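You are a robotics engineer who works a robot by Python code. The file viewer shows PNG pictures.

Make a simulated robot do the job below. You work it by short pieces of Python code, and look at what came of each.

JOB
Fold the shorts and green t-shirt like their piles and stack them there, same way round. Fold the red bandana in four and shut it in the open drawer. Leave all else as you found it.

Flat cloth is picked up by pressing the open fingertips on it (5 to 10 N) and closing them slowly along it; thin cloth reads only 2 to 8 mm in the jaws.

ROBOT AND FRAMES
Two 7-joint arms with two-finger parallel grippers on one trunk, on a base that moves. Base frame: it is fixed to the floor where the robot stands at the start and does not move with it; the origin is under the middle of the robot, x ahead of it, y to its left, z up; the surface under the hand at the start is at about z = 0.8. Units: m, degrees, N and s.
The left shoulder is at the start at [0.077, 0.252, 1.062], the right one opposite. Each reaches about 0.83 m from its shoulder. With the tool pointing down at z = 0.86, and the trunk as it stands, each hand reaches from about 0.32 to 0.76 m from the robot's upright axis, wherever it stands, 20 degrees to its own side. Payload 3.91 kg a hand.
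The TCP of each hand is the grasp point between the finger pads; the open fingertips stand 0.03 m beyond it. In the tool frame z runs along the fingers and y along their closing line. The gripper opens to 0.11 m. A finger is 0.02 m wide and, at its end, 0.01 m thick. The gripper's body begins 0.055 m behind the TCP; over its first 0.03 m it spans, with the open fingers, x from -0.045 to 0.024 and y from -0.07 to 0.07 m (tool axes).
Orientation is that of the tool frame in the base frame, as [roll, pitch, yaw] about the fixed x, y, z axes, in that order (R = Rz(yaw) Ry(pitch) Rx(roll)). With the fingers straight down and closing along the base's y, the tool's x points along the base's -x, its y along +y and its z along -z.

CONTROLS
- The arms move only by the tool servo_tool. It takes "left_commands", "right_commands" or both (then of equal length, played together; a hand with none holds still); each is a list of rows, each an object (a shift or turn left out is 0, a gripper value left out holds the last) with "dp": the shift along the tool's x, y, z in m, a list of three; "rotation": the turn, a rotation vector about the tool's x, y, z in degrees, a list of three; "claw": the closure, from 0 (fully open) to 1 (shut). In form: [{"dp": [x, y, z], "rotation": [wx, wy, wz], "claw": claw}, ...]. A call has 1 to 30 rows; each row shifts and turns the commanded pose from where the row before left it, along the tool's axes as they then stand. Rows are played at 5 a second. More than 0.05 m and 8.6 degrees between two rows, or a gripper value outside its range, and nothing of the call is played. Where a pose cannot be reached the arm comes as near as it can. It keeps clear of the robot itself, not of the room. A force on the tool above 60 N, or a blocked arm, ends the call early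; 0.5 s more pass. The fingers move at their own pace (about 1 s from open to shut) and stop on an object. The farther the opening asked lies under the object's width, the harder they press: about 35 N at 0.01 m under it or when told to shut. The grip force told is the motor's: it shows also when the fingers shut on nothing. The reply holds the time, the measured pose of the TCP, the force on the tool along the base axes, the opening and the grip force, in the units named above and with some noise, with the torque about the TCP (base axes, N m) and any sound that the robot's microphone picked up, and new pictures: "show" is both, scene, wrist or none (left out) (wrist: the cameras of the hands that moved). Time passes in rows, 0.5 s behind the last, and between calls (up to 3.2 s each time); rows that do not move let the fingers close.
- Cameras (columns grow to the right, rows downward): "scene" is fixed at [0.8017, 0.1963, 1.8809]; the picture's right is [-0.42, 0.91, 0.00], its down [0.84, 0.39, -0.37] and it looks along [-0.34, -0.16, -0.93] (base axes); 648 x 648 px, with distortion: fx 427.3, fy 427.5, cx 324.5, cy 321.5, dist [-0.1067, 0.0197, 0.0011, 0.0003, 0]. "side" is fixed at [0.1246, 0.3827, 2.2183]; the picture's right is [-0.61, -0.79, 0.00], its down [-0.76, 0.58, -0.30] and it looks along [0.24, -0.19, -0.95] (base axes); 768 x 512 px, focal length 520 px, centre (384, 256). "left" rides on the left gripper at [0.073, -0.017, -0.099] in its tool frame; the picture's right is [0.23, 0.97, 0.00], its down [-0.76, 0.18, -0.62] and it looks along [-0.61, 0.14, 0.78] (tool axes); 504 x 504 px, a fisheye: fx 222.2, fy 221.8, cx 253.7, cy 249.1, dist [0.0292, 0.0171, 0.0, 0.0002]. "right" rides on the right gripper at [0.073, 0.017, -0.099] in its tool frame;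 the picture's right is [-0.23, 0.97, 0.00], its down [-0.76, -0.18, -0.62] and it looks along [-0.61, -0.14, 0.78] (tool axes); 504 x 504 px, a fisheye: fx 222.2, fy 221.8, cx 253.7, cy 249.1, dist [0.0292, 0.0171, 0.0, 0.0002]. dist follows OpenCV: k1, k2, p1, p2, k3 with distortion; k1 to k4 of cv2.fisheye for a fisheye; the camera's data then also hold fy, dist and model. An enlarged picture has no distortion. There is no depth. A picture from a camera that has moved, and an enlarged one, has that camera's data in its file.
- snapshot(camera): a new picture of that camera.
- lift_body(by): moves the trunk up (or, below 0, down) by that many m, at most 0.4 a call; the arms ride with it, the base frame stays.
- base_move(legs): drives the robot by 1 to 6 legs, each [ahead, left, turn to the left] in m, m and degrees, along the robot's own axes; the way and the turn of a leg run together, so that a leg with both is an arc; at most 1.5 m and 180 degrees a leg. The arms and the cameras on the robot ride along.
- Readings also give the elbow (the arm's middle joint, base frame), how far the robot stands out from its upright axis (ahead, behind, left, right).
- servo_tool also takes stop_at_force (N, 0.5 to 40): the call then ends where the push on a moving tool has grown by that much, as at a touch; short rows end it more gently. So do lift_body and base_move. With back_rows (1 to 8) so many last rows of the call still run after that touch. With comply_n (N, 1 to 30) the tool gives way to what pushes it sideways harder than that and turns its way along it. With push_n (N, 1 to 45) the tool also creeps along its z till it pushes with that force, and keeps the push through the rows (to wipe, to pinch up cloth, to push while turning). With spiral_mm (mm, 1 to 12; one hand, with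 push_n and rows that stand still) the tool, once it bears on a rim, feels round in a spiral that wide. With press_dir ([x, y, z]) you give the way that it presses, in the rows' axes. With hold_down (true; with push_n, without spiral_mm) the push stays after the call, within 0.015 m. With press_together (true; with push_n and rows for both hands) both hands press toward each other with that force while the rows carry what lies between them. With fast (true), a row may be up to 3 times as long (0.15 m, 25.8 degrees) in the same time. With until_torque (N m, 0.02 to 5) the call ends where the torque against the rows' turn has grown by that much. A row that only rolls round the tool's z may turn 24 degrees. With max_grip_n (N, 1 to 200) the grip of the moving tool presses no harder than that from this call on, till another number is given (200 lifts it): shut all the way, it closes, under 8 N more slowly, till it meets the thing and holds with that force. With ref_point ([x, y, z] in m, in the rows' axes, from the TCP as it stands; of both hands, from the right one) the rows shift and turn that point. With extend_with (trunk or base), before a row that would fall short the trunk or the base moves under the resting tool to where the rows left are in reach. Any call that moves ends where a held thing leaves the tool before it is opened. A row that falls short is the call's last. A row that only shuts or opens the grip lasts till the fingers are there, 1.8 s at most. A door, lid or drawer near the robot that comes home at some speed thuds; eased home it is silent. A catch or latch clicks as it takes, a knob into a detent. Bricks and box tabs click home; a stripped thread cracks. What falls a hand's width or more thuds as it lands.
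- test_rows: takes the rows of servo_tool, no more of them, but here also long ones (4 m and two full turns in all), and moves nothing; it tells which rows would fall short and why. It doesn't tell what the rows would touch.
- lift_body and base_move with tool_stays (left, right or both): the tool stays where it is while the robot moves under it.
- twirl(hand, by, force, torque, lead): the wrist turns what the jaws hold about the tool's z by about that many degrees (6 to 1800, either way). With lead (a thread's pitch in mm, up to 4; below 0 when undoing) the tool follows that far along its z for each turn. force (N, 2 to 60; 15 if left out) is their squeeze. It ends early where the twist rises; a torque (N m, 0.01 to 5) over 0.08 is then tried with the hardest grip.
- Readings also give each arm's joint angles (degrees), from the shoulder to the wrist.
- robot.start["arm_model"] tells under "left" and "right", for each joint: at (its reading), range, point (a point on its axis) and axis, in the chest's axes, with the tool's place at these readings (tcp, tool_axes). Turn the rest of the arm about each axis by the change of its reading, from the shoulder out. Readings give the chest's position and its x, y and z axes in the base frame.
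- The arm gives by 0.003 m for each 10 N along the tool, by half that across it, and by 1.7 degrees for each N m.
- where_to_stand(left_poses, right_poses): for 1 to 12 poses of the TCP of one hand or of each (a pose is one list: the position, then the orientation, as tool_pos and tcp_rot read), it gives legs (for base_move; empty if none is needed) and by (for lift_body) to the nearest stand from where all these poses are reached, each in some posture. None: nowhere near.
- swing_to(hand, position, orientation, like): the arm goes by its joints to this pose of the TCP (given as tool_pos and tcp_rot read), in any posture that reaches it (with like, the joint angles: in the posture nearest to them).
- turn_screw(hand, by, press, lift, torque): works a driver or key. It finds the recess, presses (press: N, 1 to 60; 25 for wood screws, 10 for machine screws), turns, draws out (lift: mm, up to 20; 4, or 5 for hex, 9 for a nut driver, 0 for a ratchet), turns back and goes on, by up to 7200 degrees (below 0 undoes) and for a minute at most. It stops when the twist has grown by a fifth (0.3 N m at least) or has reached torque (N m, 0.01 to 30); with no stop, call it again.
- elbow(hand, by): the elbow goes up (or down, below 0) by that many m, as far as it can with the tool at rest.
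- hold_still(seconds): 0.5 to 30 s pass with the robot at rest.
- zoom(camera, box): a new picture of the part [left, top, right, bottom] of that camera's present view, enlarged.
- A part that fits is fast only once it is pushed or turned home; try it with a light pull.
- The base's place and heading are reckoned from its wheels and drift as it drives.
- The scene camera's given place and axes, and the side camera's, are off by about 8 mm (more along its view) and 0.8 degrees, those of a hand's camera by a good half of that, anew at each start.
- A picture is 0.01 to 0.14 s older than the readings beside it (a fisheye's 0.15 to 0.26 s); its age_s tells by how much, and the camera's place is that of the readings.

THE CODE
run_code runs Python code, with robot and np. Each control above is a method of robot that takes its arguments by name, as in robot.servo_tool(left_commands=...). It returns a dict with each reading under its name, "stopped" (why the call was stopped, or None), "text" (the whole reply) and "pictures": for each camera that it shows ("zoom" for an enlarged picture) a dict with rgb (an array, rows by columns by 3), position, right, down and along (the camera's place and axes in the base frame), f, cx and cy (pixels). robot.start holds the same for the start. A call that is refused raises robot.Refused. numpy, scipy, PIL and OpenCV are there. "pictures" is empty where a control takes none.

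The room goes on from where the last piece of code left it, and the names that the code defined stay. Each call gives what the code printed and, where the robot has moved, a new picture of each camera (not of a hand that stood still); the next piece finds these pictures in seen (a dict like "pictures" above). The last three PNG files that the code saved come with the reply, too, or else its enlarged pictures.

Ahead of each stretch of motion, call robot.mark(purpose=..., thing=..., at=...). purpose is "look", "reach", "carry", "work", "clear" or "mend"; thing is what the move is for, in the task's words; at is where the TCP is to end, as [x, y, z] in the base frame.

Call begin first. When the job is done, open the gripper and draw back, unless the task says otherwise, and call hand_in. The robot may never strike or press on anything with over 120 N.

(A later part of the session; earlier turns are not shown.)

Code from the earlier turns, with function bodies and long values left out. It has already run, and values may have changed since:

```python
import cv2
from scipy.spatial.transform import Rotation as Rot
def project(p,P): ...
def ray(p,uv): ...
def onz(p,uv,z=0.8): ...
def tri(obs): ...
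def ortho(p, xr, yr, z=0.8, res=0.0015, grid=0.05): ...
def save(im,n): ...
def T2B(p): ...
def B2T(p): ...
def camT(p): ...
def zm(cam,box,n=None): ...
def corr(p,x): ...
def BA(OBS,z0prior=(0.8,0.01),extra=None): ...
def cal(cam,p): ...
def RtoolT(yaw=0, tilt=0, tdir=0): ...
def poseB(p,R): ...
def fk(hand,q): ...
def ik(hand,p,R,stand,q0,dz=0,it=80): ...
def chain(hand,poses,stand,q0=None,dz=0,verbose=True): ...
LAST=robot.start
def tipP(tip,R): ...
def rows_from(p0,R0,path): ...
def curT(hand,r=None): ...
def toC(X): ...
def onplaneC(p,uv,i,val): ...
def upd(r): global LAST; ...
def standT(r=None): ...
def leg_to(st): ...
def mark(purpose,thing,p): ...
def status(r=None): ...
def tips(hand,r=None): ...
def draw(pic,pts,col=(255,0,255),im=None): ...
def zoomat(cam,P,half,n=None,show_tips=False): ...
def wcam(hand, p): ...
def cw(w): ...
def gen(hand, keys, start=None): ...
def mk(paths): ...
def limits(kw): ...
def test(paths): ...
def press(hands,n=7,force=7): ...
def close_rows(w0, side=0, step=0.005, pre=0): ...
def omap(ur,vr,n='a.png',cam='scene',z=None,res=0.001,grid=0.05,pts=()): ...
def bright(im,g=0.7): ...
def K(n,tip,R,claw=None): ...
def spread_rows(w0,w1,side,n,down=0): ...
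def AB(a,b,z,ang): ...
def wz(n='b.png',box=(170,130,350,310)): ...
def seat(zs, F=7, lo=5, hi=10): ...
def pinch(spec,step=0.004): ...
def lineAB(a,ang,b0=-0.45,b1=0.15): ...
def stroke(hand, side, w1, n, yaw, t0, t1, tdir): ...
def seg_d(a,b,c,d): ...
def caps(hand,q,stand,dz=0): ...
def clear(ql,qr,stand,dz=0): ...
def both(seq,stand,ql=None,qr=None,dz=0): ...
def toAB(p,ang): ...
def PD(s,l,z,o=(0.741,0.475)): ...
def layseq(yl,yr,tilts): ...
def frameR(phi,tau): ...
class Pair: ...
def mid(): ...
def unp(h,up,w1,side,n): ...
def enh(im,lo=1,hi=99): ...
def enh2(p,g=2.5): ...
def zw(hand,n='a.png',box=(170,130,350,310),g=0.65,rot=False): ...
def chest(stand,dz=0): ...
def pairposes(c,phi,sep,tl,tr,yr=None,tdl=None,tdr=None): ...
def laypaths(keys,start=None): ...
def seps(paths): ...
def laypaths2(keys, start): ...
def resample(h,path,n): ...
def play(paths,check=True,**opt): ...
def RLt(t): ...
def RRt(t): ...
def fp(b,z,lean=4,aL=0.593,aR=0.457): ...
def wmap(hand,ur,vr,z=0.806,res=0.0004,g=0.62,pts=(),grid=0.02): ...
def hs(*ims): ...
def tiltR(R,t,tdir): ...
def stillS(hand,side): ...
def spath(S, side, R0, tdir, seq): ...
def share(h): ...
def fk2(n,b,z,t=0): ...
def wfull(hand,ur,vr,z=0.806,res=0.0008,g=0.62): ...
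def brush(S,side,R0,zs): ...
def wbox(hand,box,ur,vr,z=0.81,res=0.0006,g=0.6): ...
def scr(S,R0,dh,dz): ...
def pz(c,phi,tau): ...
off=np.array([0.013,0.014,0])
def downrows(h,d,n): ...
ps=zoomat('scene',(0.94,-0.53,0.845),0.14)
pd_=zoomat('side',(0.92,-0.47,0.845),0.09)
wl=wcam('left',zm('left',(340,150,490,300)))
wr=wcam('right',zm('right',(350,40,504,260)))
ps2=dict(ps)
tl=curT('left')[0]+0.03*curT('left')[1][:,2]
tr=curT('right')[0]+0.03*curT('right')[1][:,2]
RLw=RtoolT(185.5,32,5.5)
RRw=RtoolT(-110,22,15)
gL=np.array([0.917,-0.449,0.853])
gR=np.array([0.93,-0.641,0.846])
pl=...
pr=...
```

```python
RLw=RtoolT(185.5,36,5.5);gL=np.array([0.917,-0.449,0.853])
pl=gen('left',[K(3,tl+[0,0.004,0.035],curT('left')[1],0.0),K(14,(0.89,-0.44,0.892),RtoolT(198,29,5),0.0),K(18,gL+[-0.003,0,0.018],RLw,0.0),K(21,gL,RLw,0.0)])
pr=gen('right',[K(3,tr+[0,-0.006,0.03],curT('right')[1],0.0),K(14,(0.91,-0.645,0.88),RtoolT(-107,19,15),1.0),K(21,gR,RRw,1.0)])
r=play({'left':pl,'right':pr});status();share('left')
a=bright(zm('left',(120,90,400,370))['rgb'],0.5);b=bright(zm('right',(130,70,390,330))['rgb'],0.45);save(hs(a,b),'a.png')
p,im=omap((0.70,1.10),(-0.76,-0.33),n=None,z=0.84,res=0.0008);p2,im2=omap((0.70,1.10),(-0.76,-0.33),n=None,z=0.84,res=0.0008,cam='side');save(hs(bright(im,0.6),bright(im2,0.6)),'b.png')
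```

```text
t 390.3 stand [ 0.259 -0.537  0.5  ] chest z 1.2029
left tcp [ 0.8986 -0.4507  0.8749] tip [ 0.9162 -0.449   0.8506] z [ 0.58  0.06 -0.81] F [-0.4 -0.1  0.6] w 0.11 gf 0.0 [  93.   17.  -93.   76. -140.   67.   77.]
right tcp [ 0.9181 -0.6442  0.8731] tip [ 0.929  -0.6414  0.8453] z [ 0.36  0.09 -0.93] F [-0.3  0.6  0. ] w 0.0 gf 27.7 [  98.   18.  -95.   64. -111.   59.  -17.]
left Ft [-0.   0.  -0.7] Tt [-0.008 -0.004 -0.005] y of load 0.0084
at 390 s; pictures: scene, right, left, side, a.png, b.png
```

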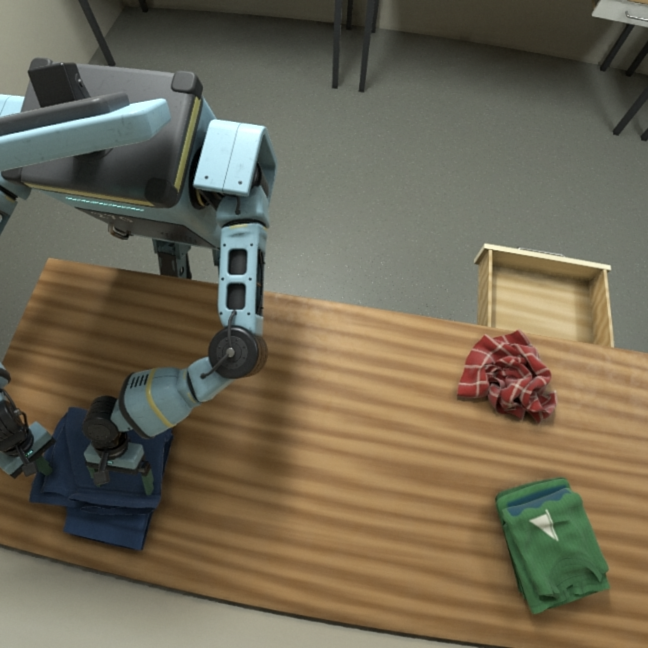

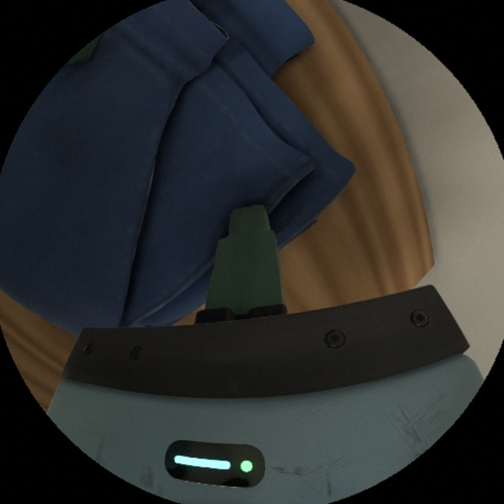

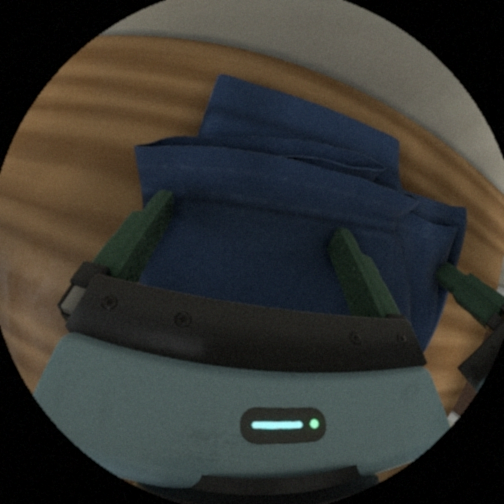

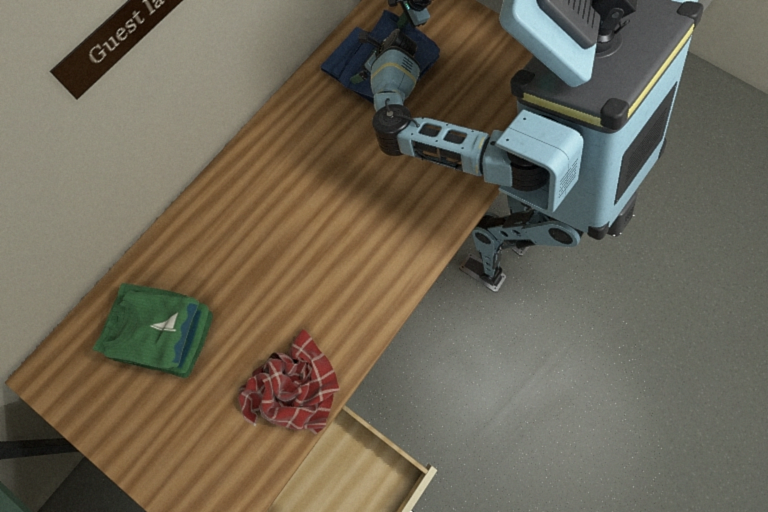

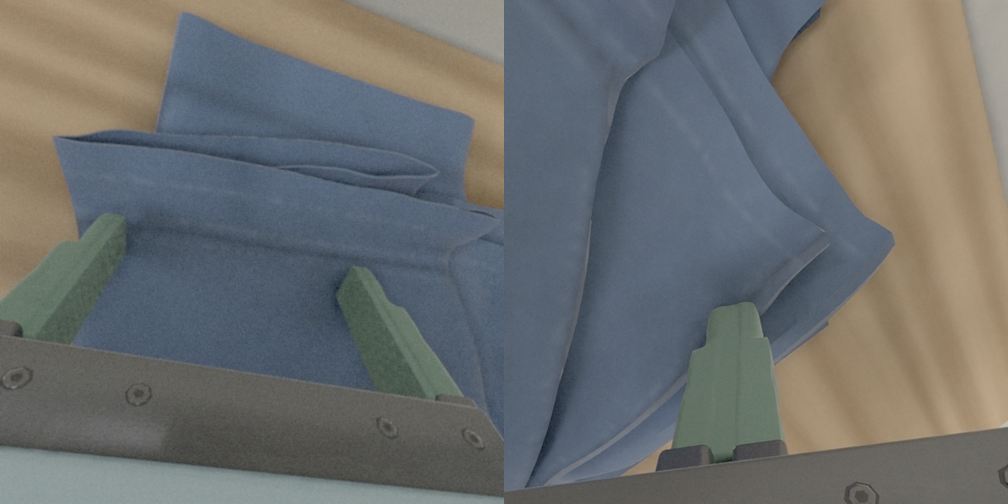

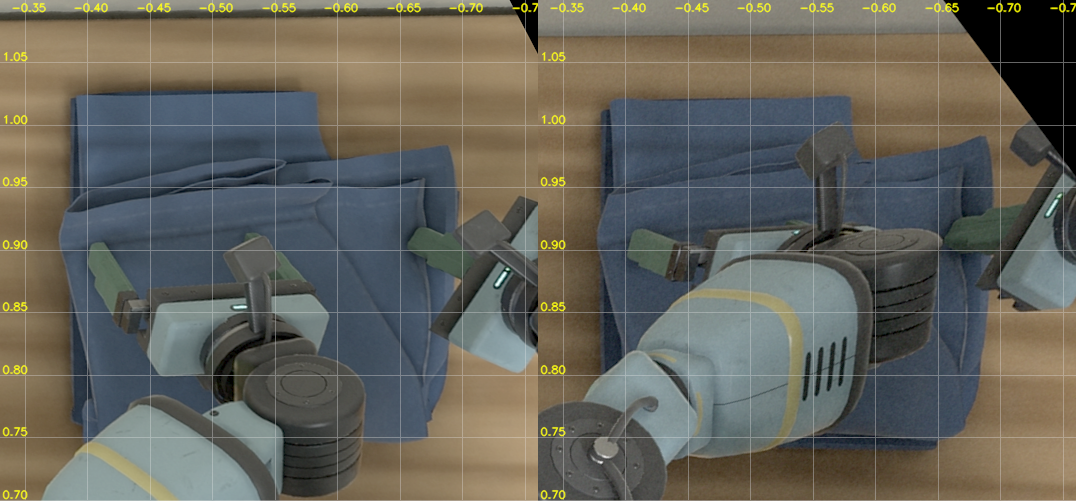

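```python
seat({'left':0.8455,'right':0.838},F=3.8,lo=2.6,hi=6.5);status();share('left')
```

```text
F {'left': 2.0, 'right': 6.0}
F {'left': 2.3, 'right': 6.5}
F {'left': 4.1, 'right': 4.0}
t 391.9 stand [ 0.259 -0.537  0.5  ] chest z 1.203
left tcp [ 0.8981 -0.4507  0.8687] tip [ 0.9157 -0.449   0.8445] z [ 0.59  0.05 -0.81] F [-0.5  0.4  4.7] w 0.1098 gf 0.1 [  93.   17.  -94.   76. -140.   65.   78.]
right tcp [ 0.9182 -0.644   0.8684] tip [ 0.9292 -0.6412  0.8406] z [ 0.37  0.09 -0.93] F [-0.2 -0.3  4. ] w 0.0 gf 27.3 [  97.   18.  -96.   63. -111.   58.  -17.]
left Ft [ 2.4 -0.4 -4.1] Tt [-0.065  0.015 -0.084] y of load 0.0187
at 392 s; pictures: scene, right, left, side
```

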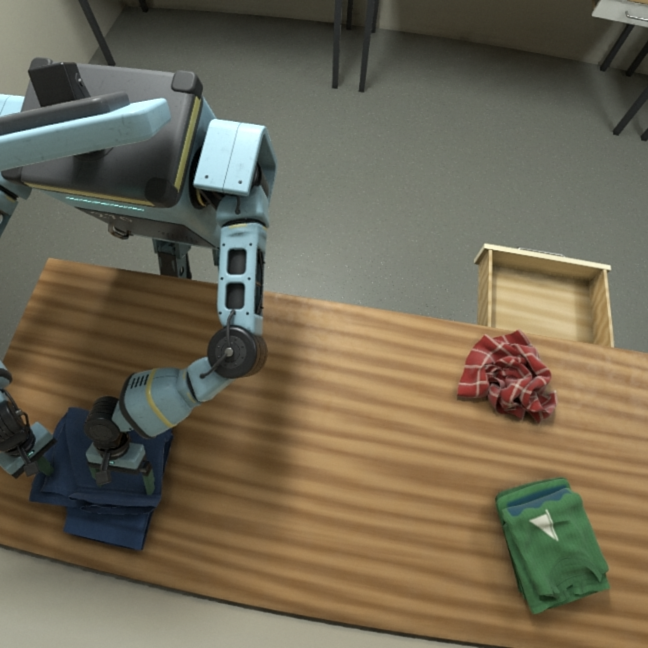

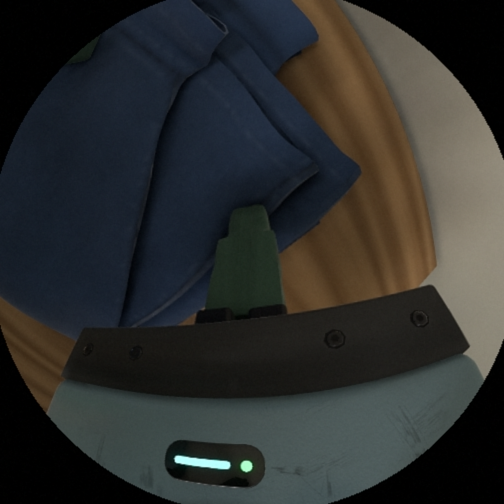

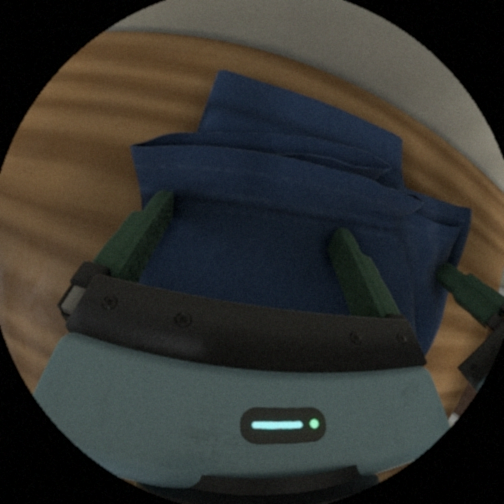

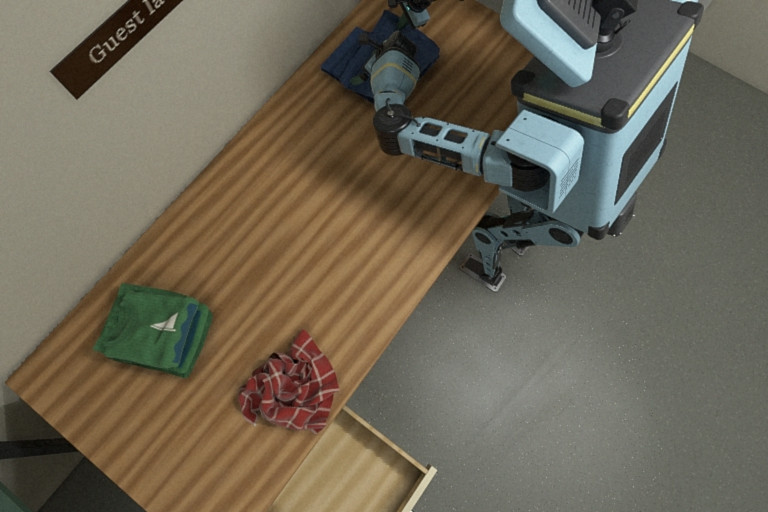

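```python
tl=curT('left')[0]+0.03*curT('left')[1][:,2];R=curT('left')[1]
Rz=lambda a:Rot.from_euler('z',a,degrees=True).as_matrix()
r=play({'left':gen('left',[K(6,tl+[0.032,-0.008,0],Rz(-3.5)@R)])});status();share('left')
save(bright(zm('left',(120,60,440,380))['rgb'],0.5),'a.png')
p,im=omap((0.70,1.10),(-0.76,-0.33),n=None,z=0.84,res=0.0008);p2,im2=omap((0.70,1.10),(-0.76,-0.33),n=None,z=0.84,res=0.0008,cam='side');save(hs(bright(im,0.6),bright(im2,0.6)),'b.png')
```

```text
t 393.5 stand [ 0.259 -0.537  0.5  ] chest z 1.203
left tcp [ 0.929  -0.4574  0.869 ] tip [ 0.9466 -0.4568  0.8447] z [ 0.59  0.02 -0.81] F [-3.9  0.3  5.1] w 0.1099 gf 0.1 [  93.   13.  -94.   66. -136.   60.   69.]
right tcp [ 0.9179 -0.644   0.8686] tip [ 0.9289 -0.6412  0.8408] z [ 0.37  0.09 -0.93] F [ 0.4 -0.3  3. ] w 0.0 gf 27.1 [  97.   18.  -96.   63. -111.   58.  -17.]
left Ft [-0.1 -0.4 -6.4] Tt [ 0.044 -0.013 -0.018] y of load -0.0048
at 394 s; pictures: scene, left, side, a.png, b.png
```

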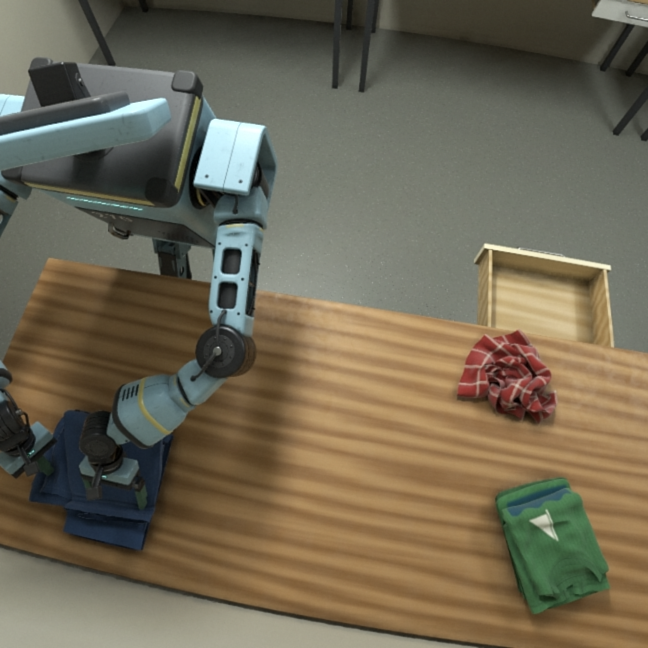

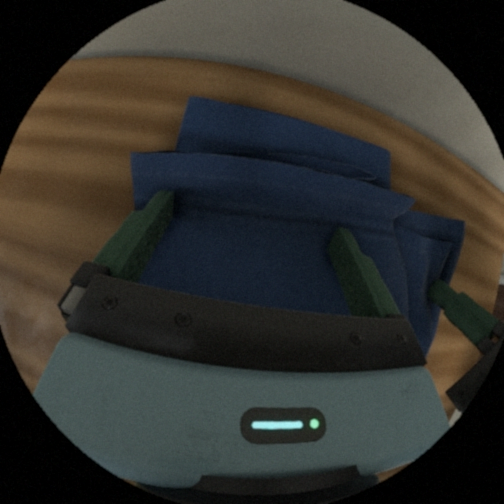

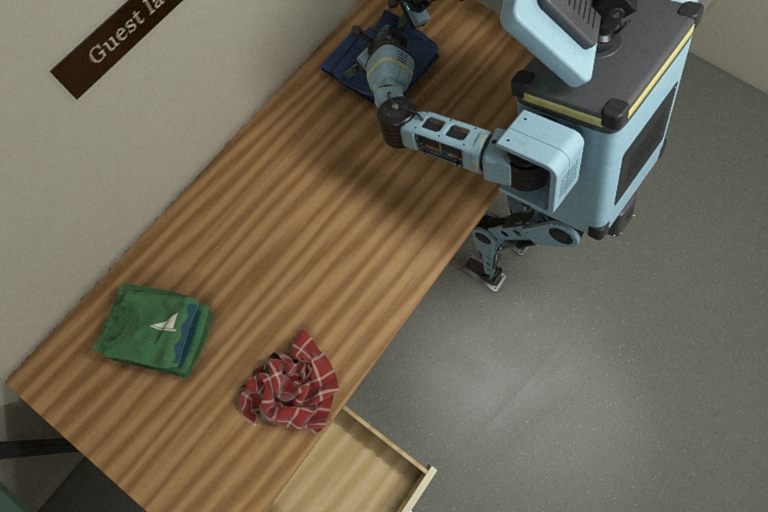

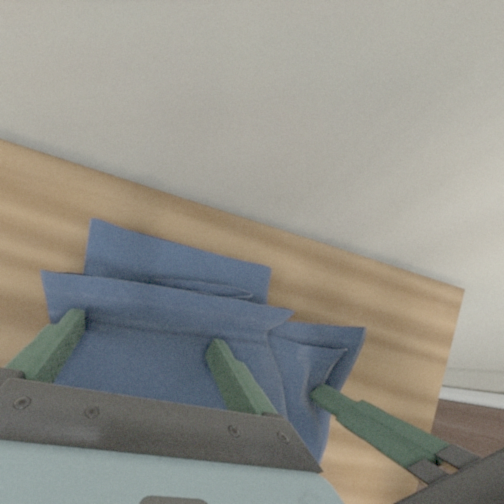

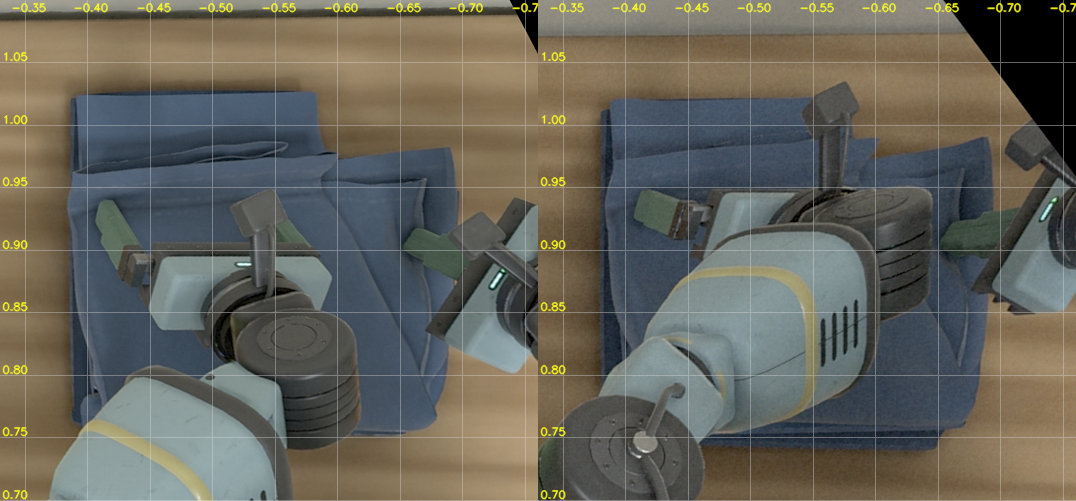

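```python
tl=curT('left')[0]+0.03*curT('left')[1][:,2];R=curT('left')[1]
r=play({'left':gen('left',[K(6,tl+[0.034,-0.005,-0.0005],Rz(-3.5)@R)])});status();share('left')
save(bright(zm('left',(110,100,440,360))['rgb'],0.5),'a.png')
p,im=omap((0.70,1.10),(-0.76,-0.33),n=None,z=0.84,res=0.0008);p2,im2=omap((0.70,1.10),(-0.76,-0.33),n=None,z=0.84,res=0.0008,cam='side');save(hs(bright(im,0.6),bright(im2,0.6)),'b.png')
ps=zoomat('scene',(0.94,-0.53,0.845),0.14);save(bright(ps['rgb'],0.5),'c.png')
```

```text
t 395.2 stand [ 0.259 -0.537  0.4  ] chest z 1.203
left tcp [ 0.9629 -0.4614  0.8689] tip [ 0.9804 -0.462   0.8445] z [ 0.58 -0.02 -0.81] F [-2.8  0.3  4.2] w 0.11 gf 0.0 [  93.    8.  -92.   52. -131.   53.   57.]
right tcp [ 0.918  -0.6441  0.8686] tip [ 0.929  -0.6412  0.8408] z [ 0.37  0.09 -0.93] F [0.3 0.2 3. ] w 0.0 gf 27.0 [  97.   18.  -96.   63. -111.   58.  -17.]
left Ft [ 0.1 -0.2 -5.1] Tt [-0.112 -0.034 -0.007] y of load 0.023
at 396 s; pictures: scene, left, side, a.png, b.png, c.png
```

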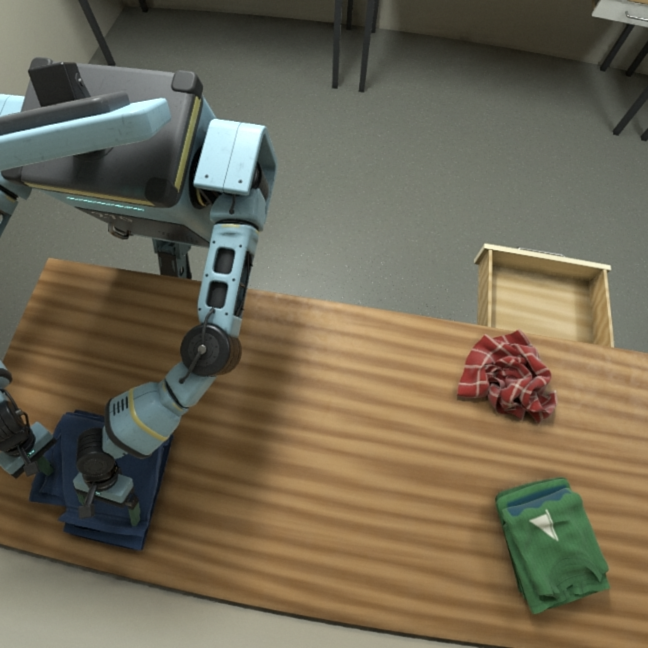

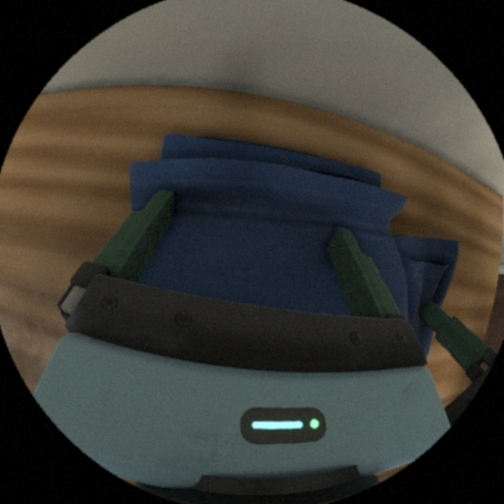

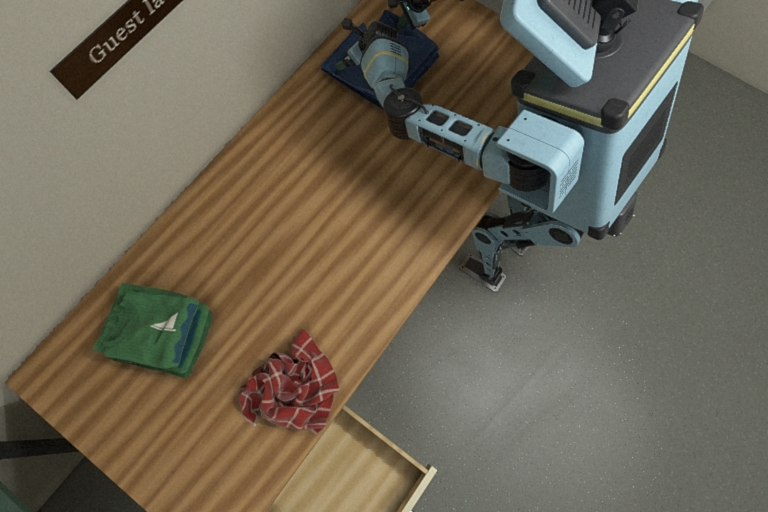

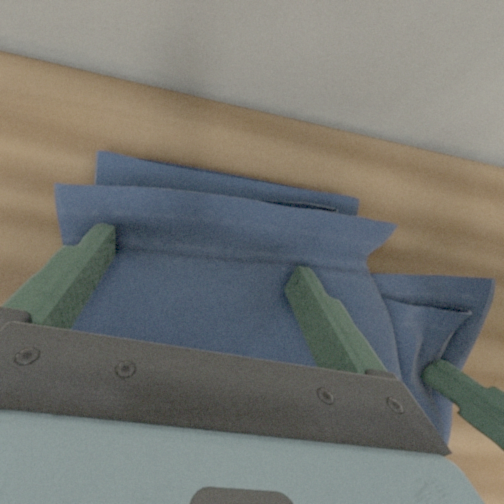

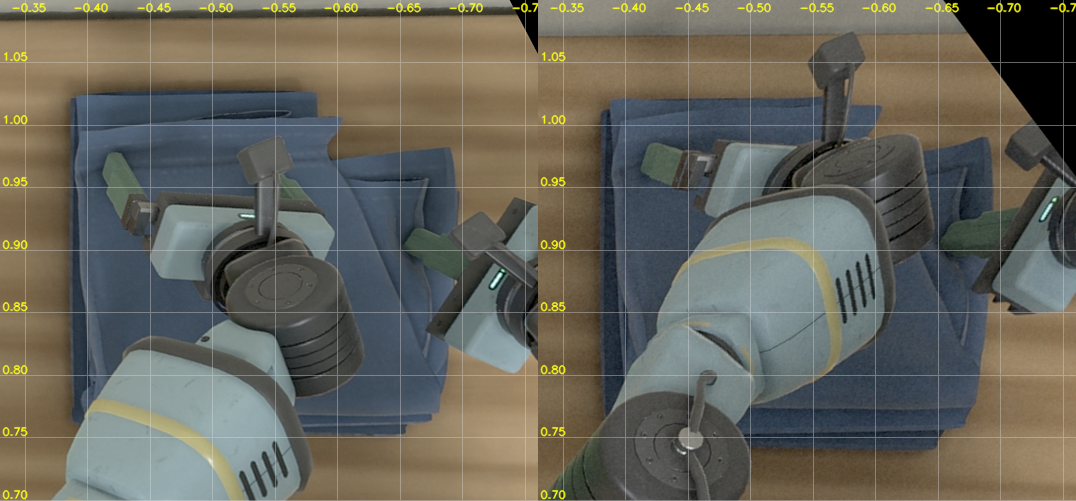

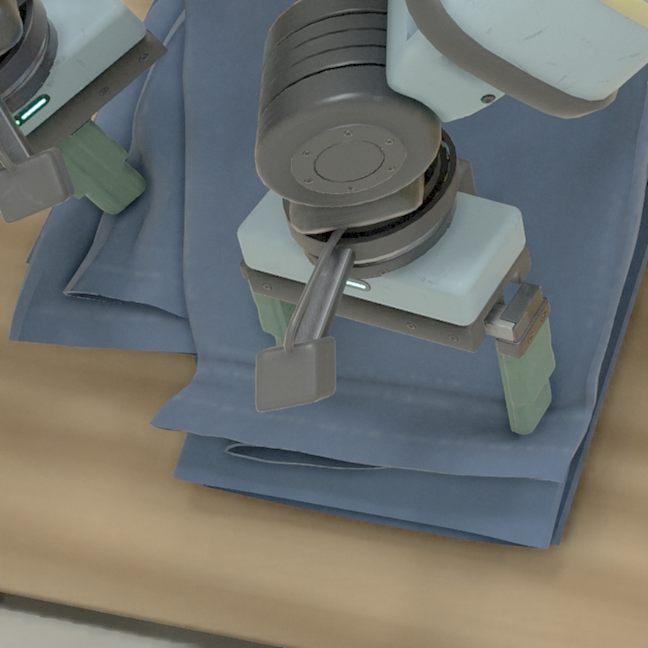

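```python
tl=curT('left')[0]+0.03*curT('left')[1][:,2];R=curT('left')[1];tr=curT('right')[0]+0.03*curT('right')[1][:,2]
r=play({'left':gen('left',[K(4,tl+[0,0,0.026],tiltR(R,5,-1))]),'right':gen('right',[K(4,tr+[-0.004,-0.004,0.03],curT('right')[1])])});status()
ps=zoomat('scene',(0.94,-0.53,0.845),0.14);save(bright(ps['rgb'],0.5),'a.png')
pd_=zoomat('side',(0.97,-0.47,0.845),0.09);save(bright(pd_['rgb'],0.5),'b.png')
wl=wcam('left',zm('left',(110,100,440,360)));save(bright(wl['rgb'],0.5),'c.png')
```

```text
t 400.4 stand [ 0.259 -0.537  0.5  ] chest z 1.2036
left tcp [ 0.9623 -0.4611  0.8914] tip [ 0.9819 -0.4616  0.8687] z [ 0.65 -0.02 -0.76] F [-0.2 -0.1  0.3] w 0.11 gf 0.1 [  95.   11.  -93.   60. -138.   54.   64.]
right tcp [ 0.9143 -0.6484  0.8973] tip [ 0.9252 -0.6457  0.8695] z [ 0.36  0.09 -0.93] F [-0.1  0.3 -0.5] w 0.0 gf 27.3 [ 101.   20.  -96.   68. -109.   60.  -16.]
at 400 s; pictures: scene, right, left, side, a.png, b.png, c.png
```

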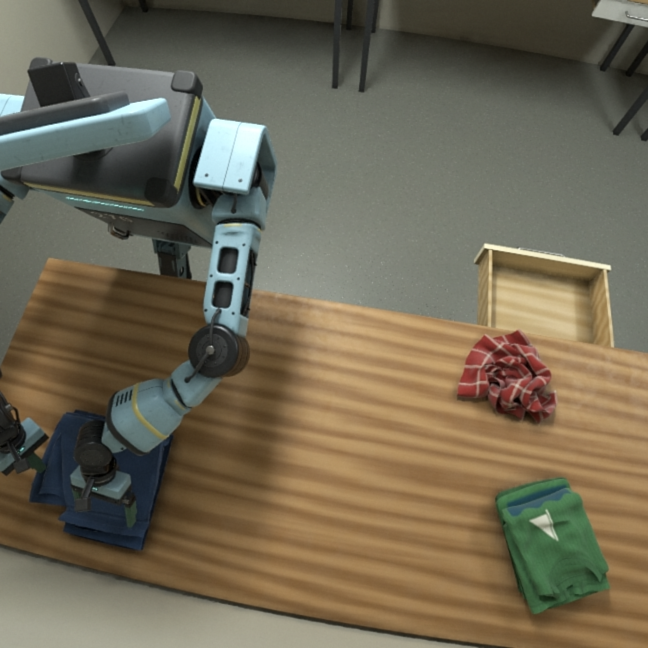

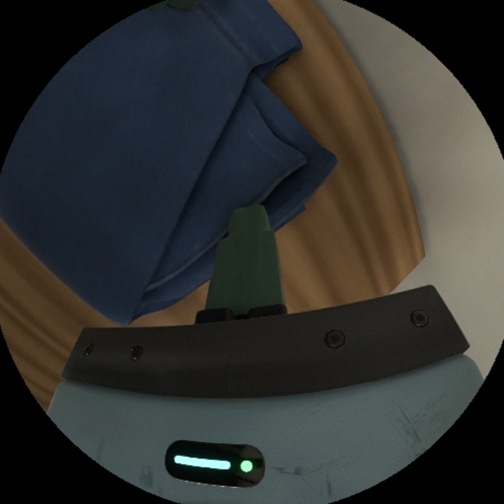

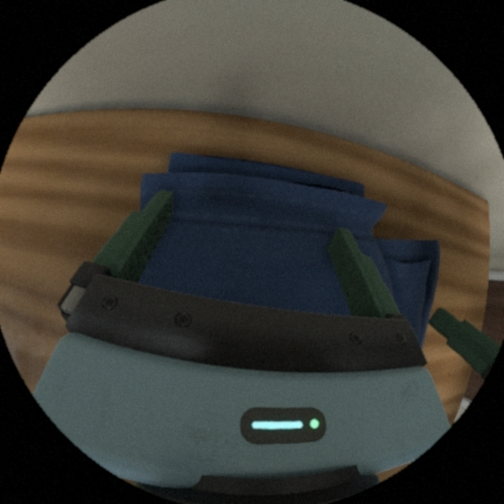

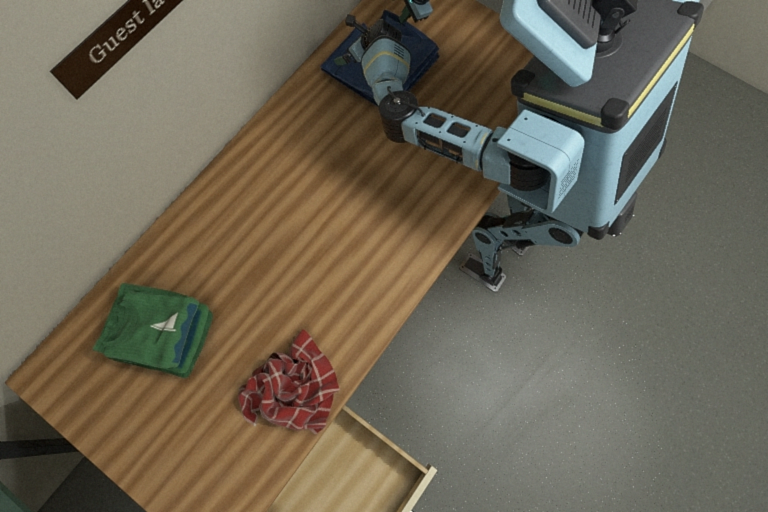

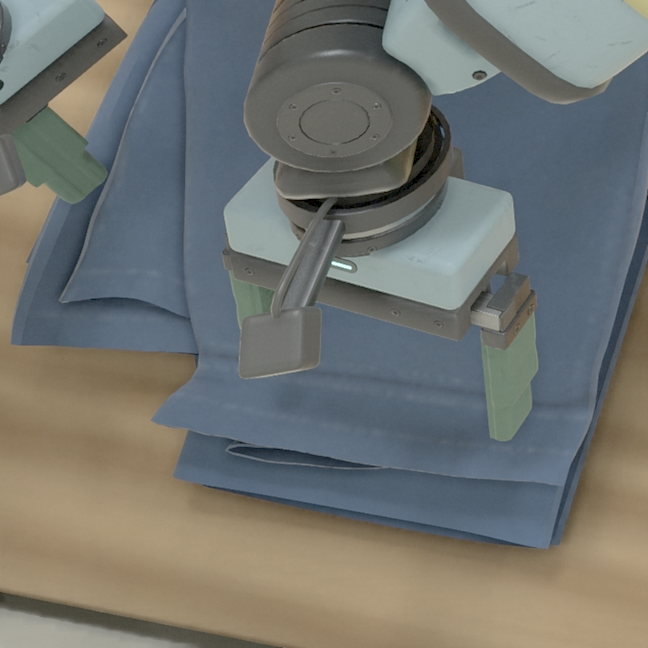

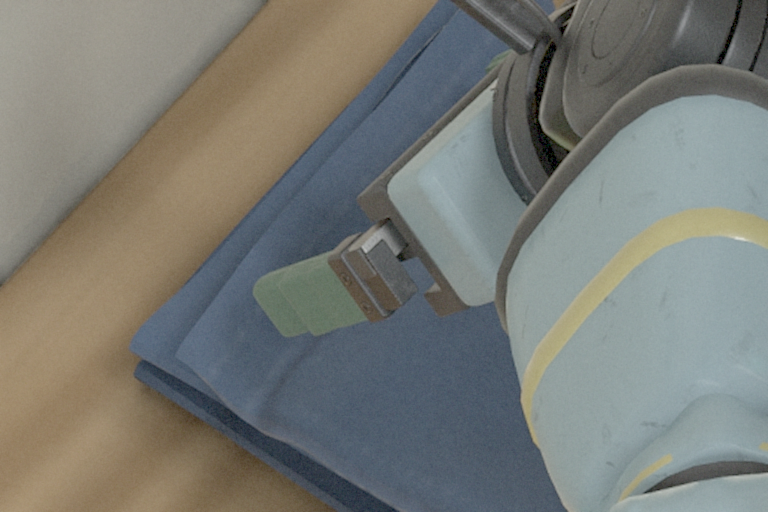

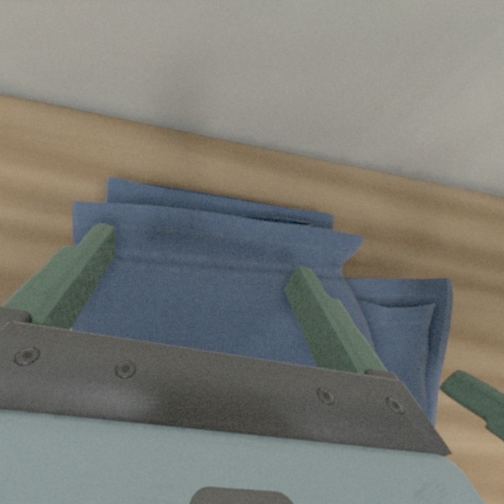

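```python
ps2=dict(ps);ps2['position']=ps['position']+off
print(tri([(ps,(559,484)),(pd_,(177,356))]))
print(tri([(ps2,(559,484)),(wl,(73,203))]),tri([(ps2,(152,422)),(wl,(362,236))]),tri([(ps2,(550,546)),(wl,(109,179))]),tri([(ps2,(174,476)),(wl,(331,214))]))
```

```text
(array([ 0.9941, -0.3878,  0.8564]), [np.float64(0.0009761783638804787), np.float64(0.0009761783638802903)])
(array([ 1.0053, -0.3742,  0.857 ]), [np.float64(0.001302580847942968), np.float64(0.0013025808479423268)]) (array([ 1.0121, -0.5689,  0.8756]), [np.float64(0.0001294037783793382), np.float64(0.00012940377837966234)]) (array([ 1.0398, -0.3823,  0.822 ]), [np.float64(0.0003554980965008734), np.float64(0.00035549809650072504)]) (array([ 1.0384, -0.5658,  0.844 ]), [np.float64(6.194138915787431e-05), np.float64(6.19413891580434e-05)])
at 400 s; pictures: none, as the robot has not moved
```

```python
mark('work','shorts',(0.995,-0.478,0.864))
Rw=RtoolT(178.5,45,-1.5)
r=play({'left':gen('left',[K(3,(0.999,-0.474,0.879),Rw),K(6,(1.007,-0.478,0.862),Rw),K(9,(1.015,-0.478,0.848),Rw)])})
seat({'left':0.8425},F=5,lo=3.5,hi=8);status();share('left')
wl=wcam('left',zm('left',(110,100,440,360)));save(bright(wl['rgb'],0.5),'c.png')
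```

```text
F {'left': 3.1}
F {'left': 4.6}
t 403.8 stand [ 0.259 -0.537  0.5  ] chest z 1.2033
left tcp [ 0.9941 -0.4775  0.8642] tip [ 1.0154 -0.4783  0.8431] z [ 0.71 -0.03 -0.7 ] F [-0.7  0.3  5.2] w 0.11 gf 0.0 [  91.    2.  -93.   42. -141.   44.   62.]
right tcp [ 0.9137 -0.6483  0.8967] tip [ 0.9246 -0.6455  0.8689] z [ 0.36  0.09 -0.93] F [-0.2  0.4 -0.4] w 0.0 gf 27.0 [ 100.   20.  -96.   68. -109.   60.  -16.]
left Ft [ 3.2 -0.2 -4.2] Tt [-0.179  0.068 -0.137] y of load 0.0442
at 404 s; pictures: scene, left, side, c.png
```

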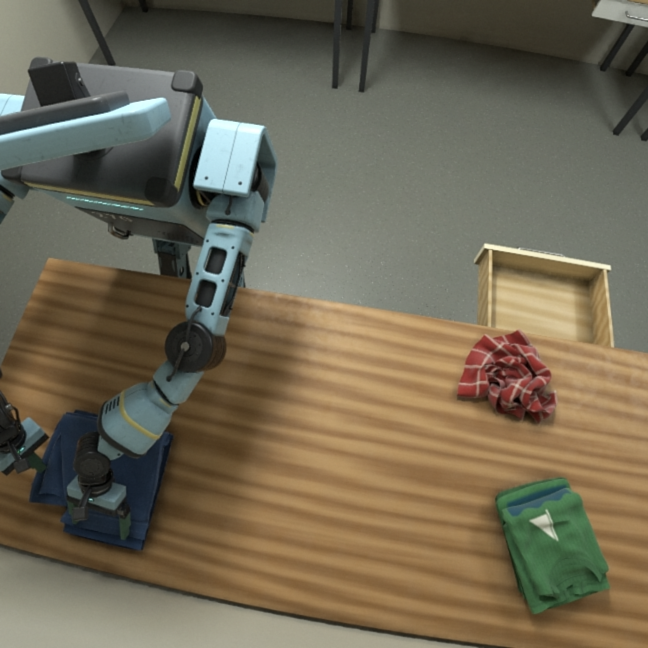

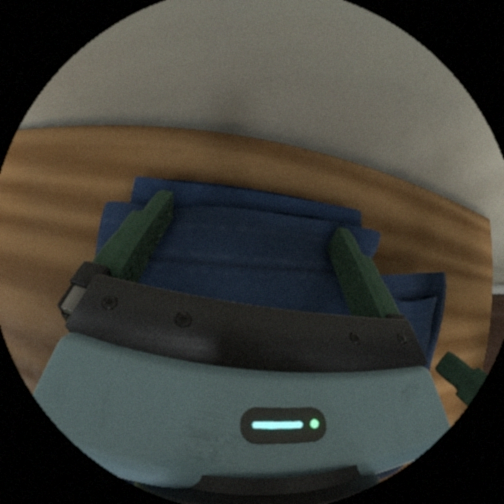

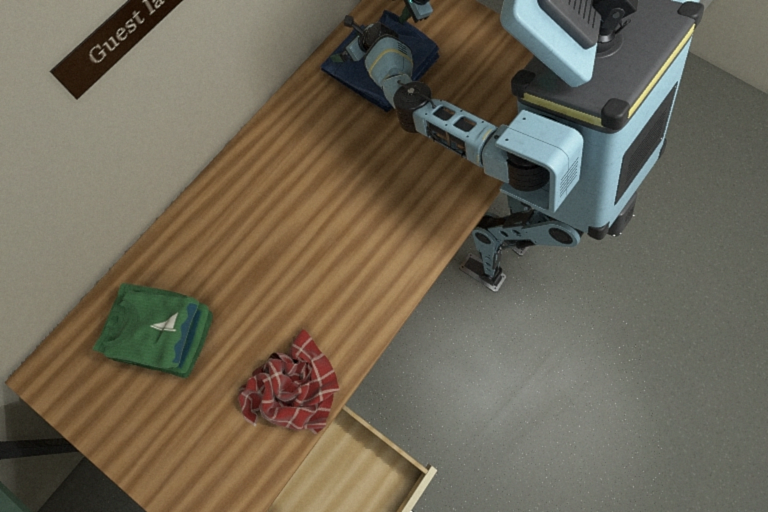

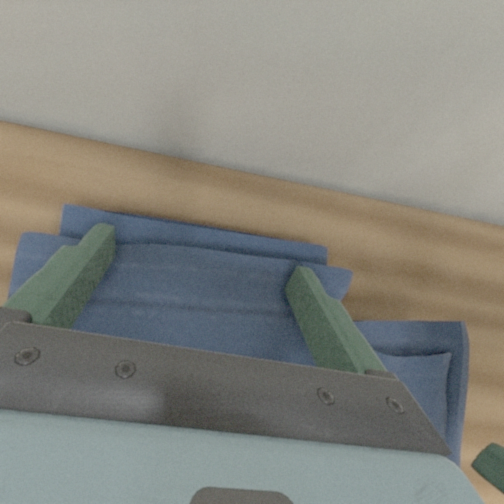

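```python
pb=zoomat('scene',(0.455,0.41,0.825),0.15);pb2=zoomat('side',(0.455,0.41,0.825),0.14)
save(cv2.resize(bright(pb['rgb'],0.7),None,fx=1.6,fy=1.6,interpolation=cv2.INTER_CUBIC),'a.png');save(cv2.resize(bright(pb2['rgb'],0.7)[:,110:660],None,fx=2,fy=2,interpolation=cv2.INTER_CUBIC),'b.png')
```

```text
at 404 s; pictures: a.png, b.png
```

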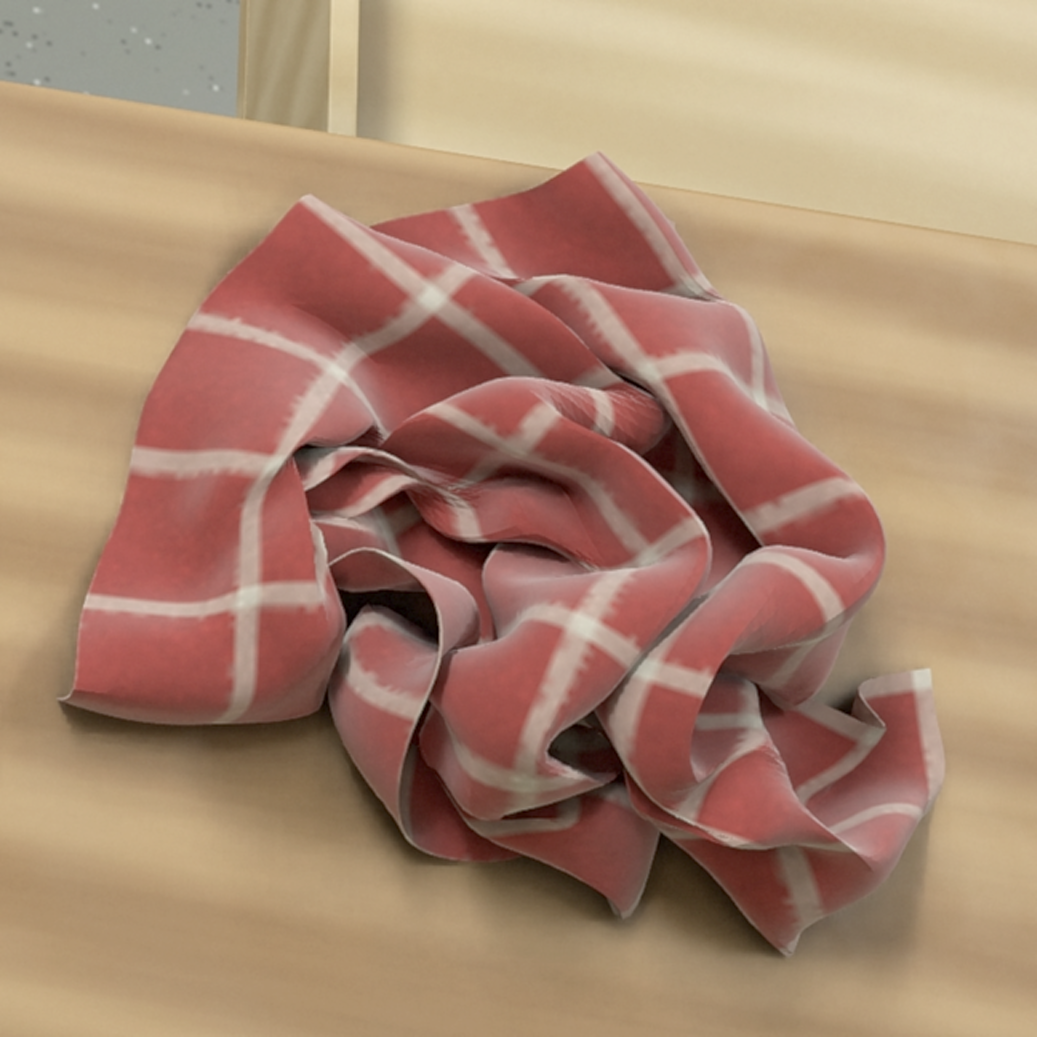

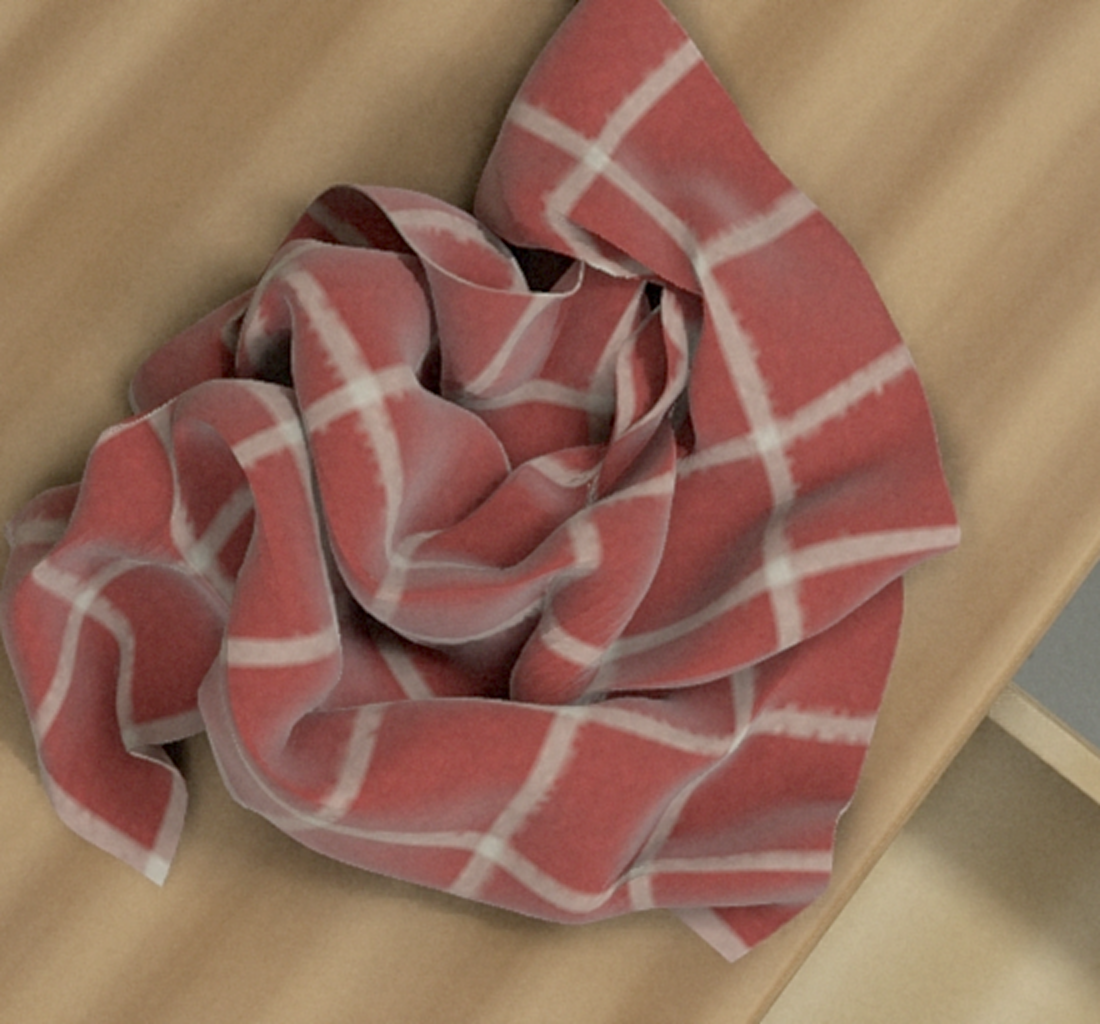

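```python
pb2=zoomat('side',(0.455,0.40,0.825),0.16)
save(cv2.resize(bright(pb2['rgb'],0.7)[:,110:660],None,fx=2,fy=2,interpolation=cv2.INTER_CUBIC),'b.png')
pz1=zoomat('side',(0.35,0.45,0.815),0.05);pz2=zoomat('scene',(0.36,0.45,0.815),0.06);save(hs(bright(pz1['rgb'],0.7),bright(pz2['rgb'],0.7)),'a.png')
pz3=zoomat('side',(0.52,0.30,0.82),0.05);pz4=zoomat('scene',(0.52,0.30,0.82),0.06);save(hs(bright(pz3['rgb'],0.7),bright(pz4['rgb'],0.7)),'c.png')
print([k for k in LAST if 'stand' in k],[LAST[k] for k in LAST if 'stand' in k])
```

```text
['stands out'] [[0.77, 0.28, 0.31, 0.41]]
at 404 s; pictures: b.png, a.png, c.png
```

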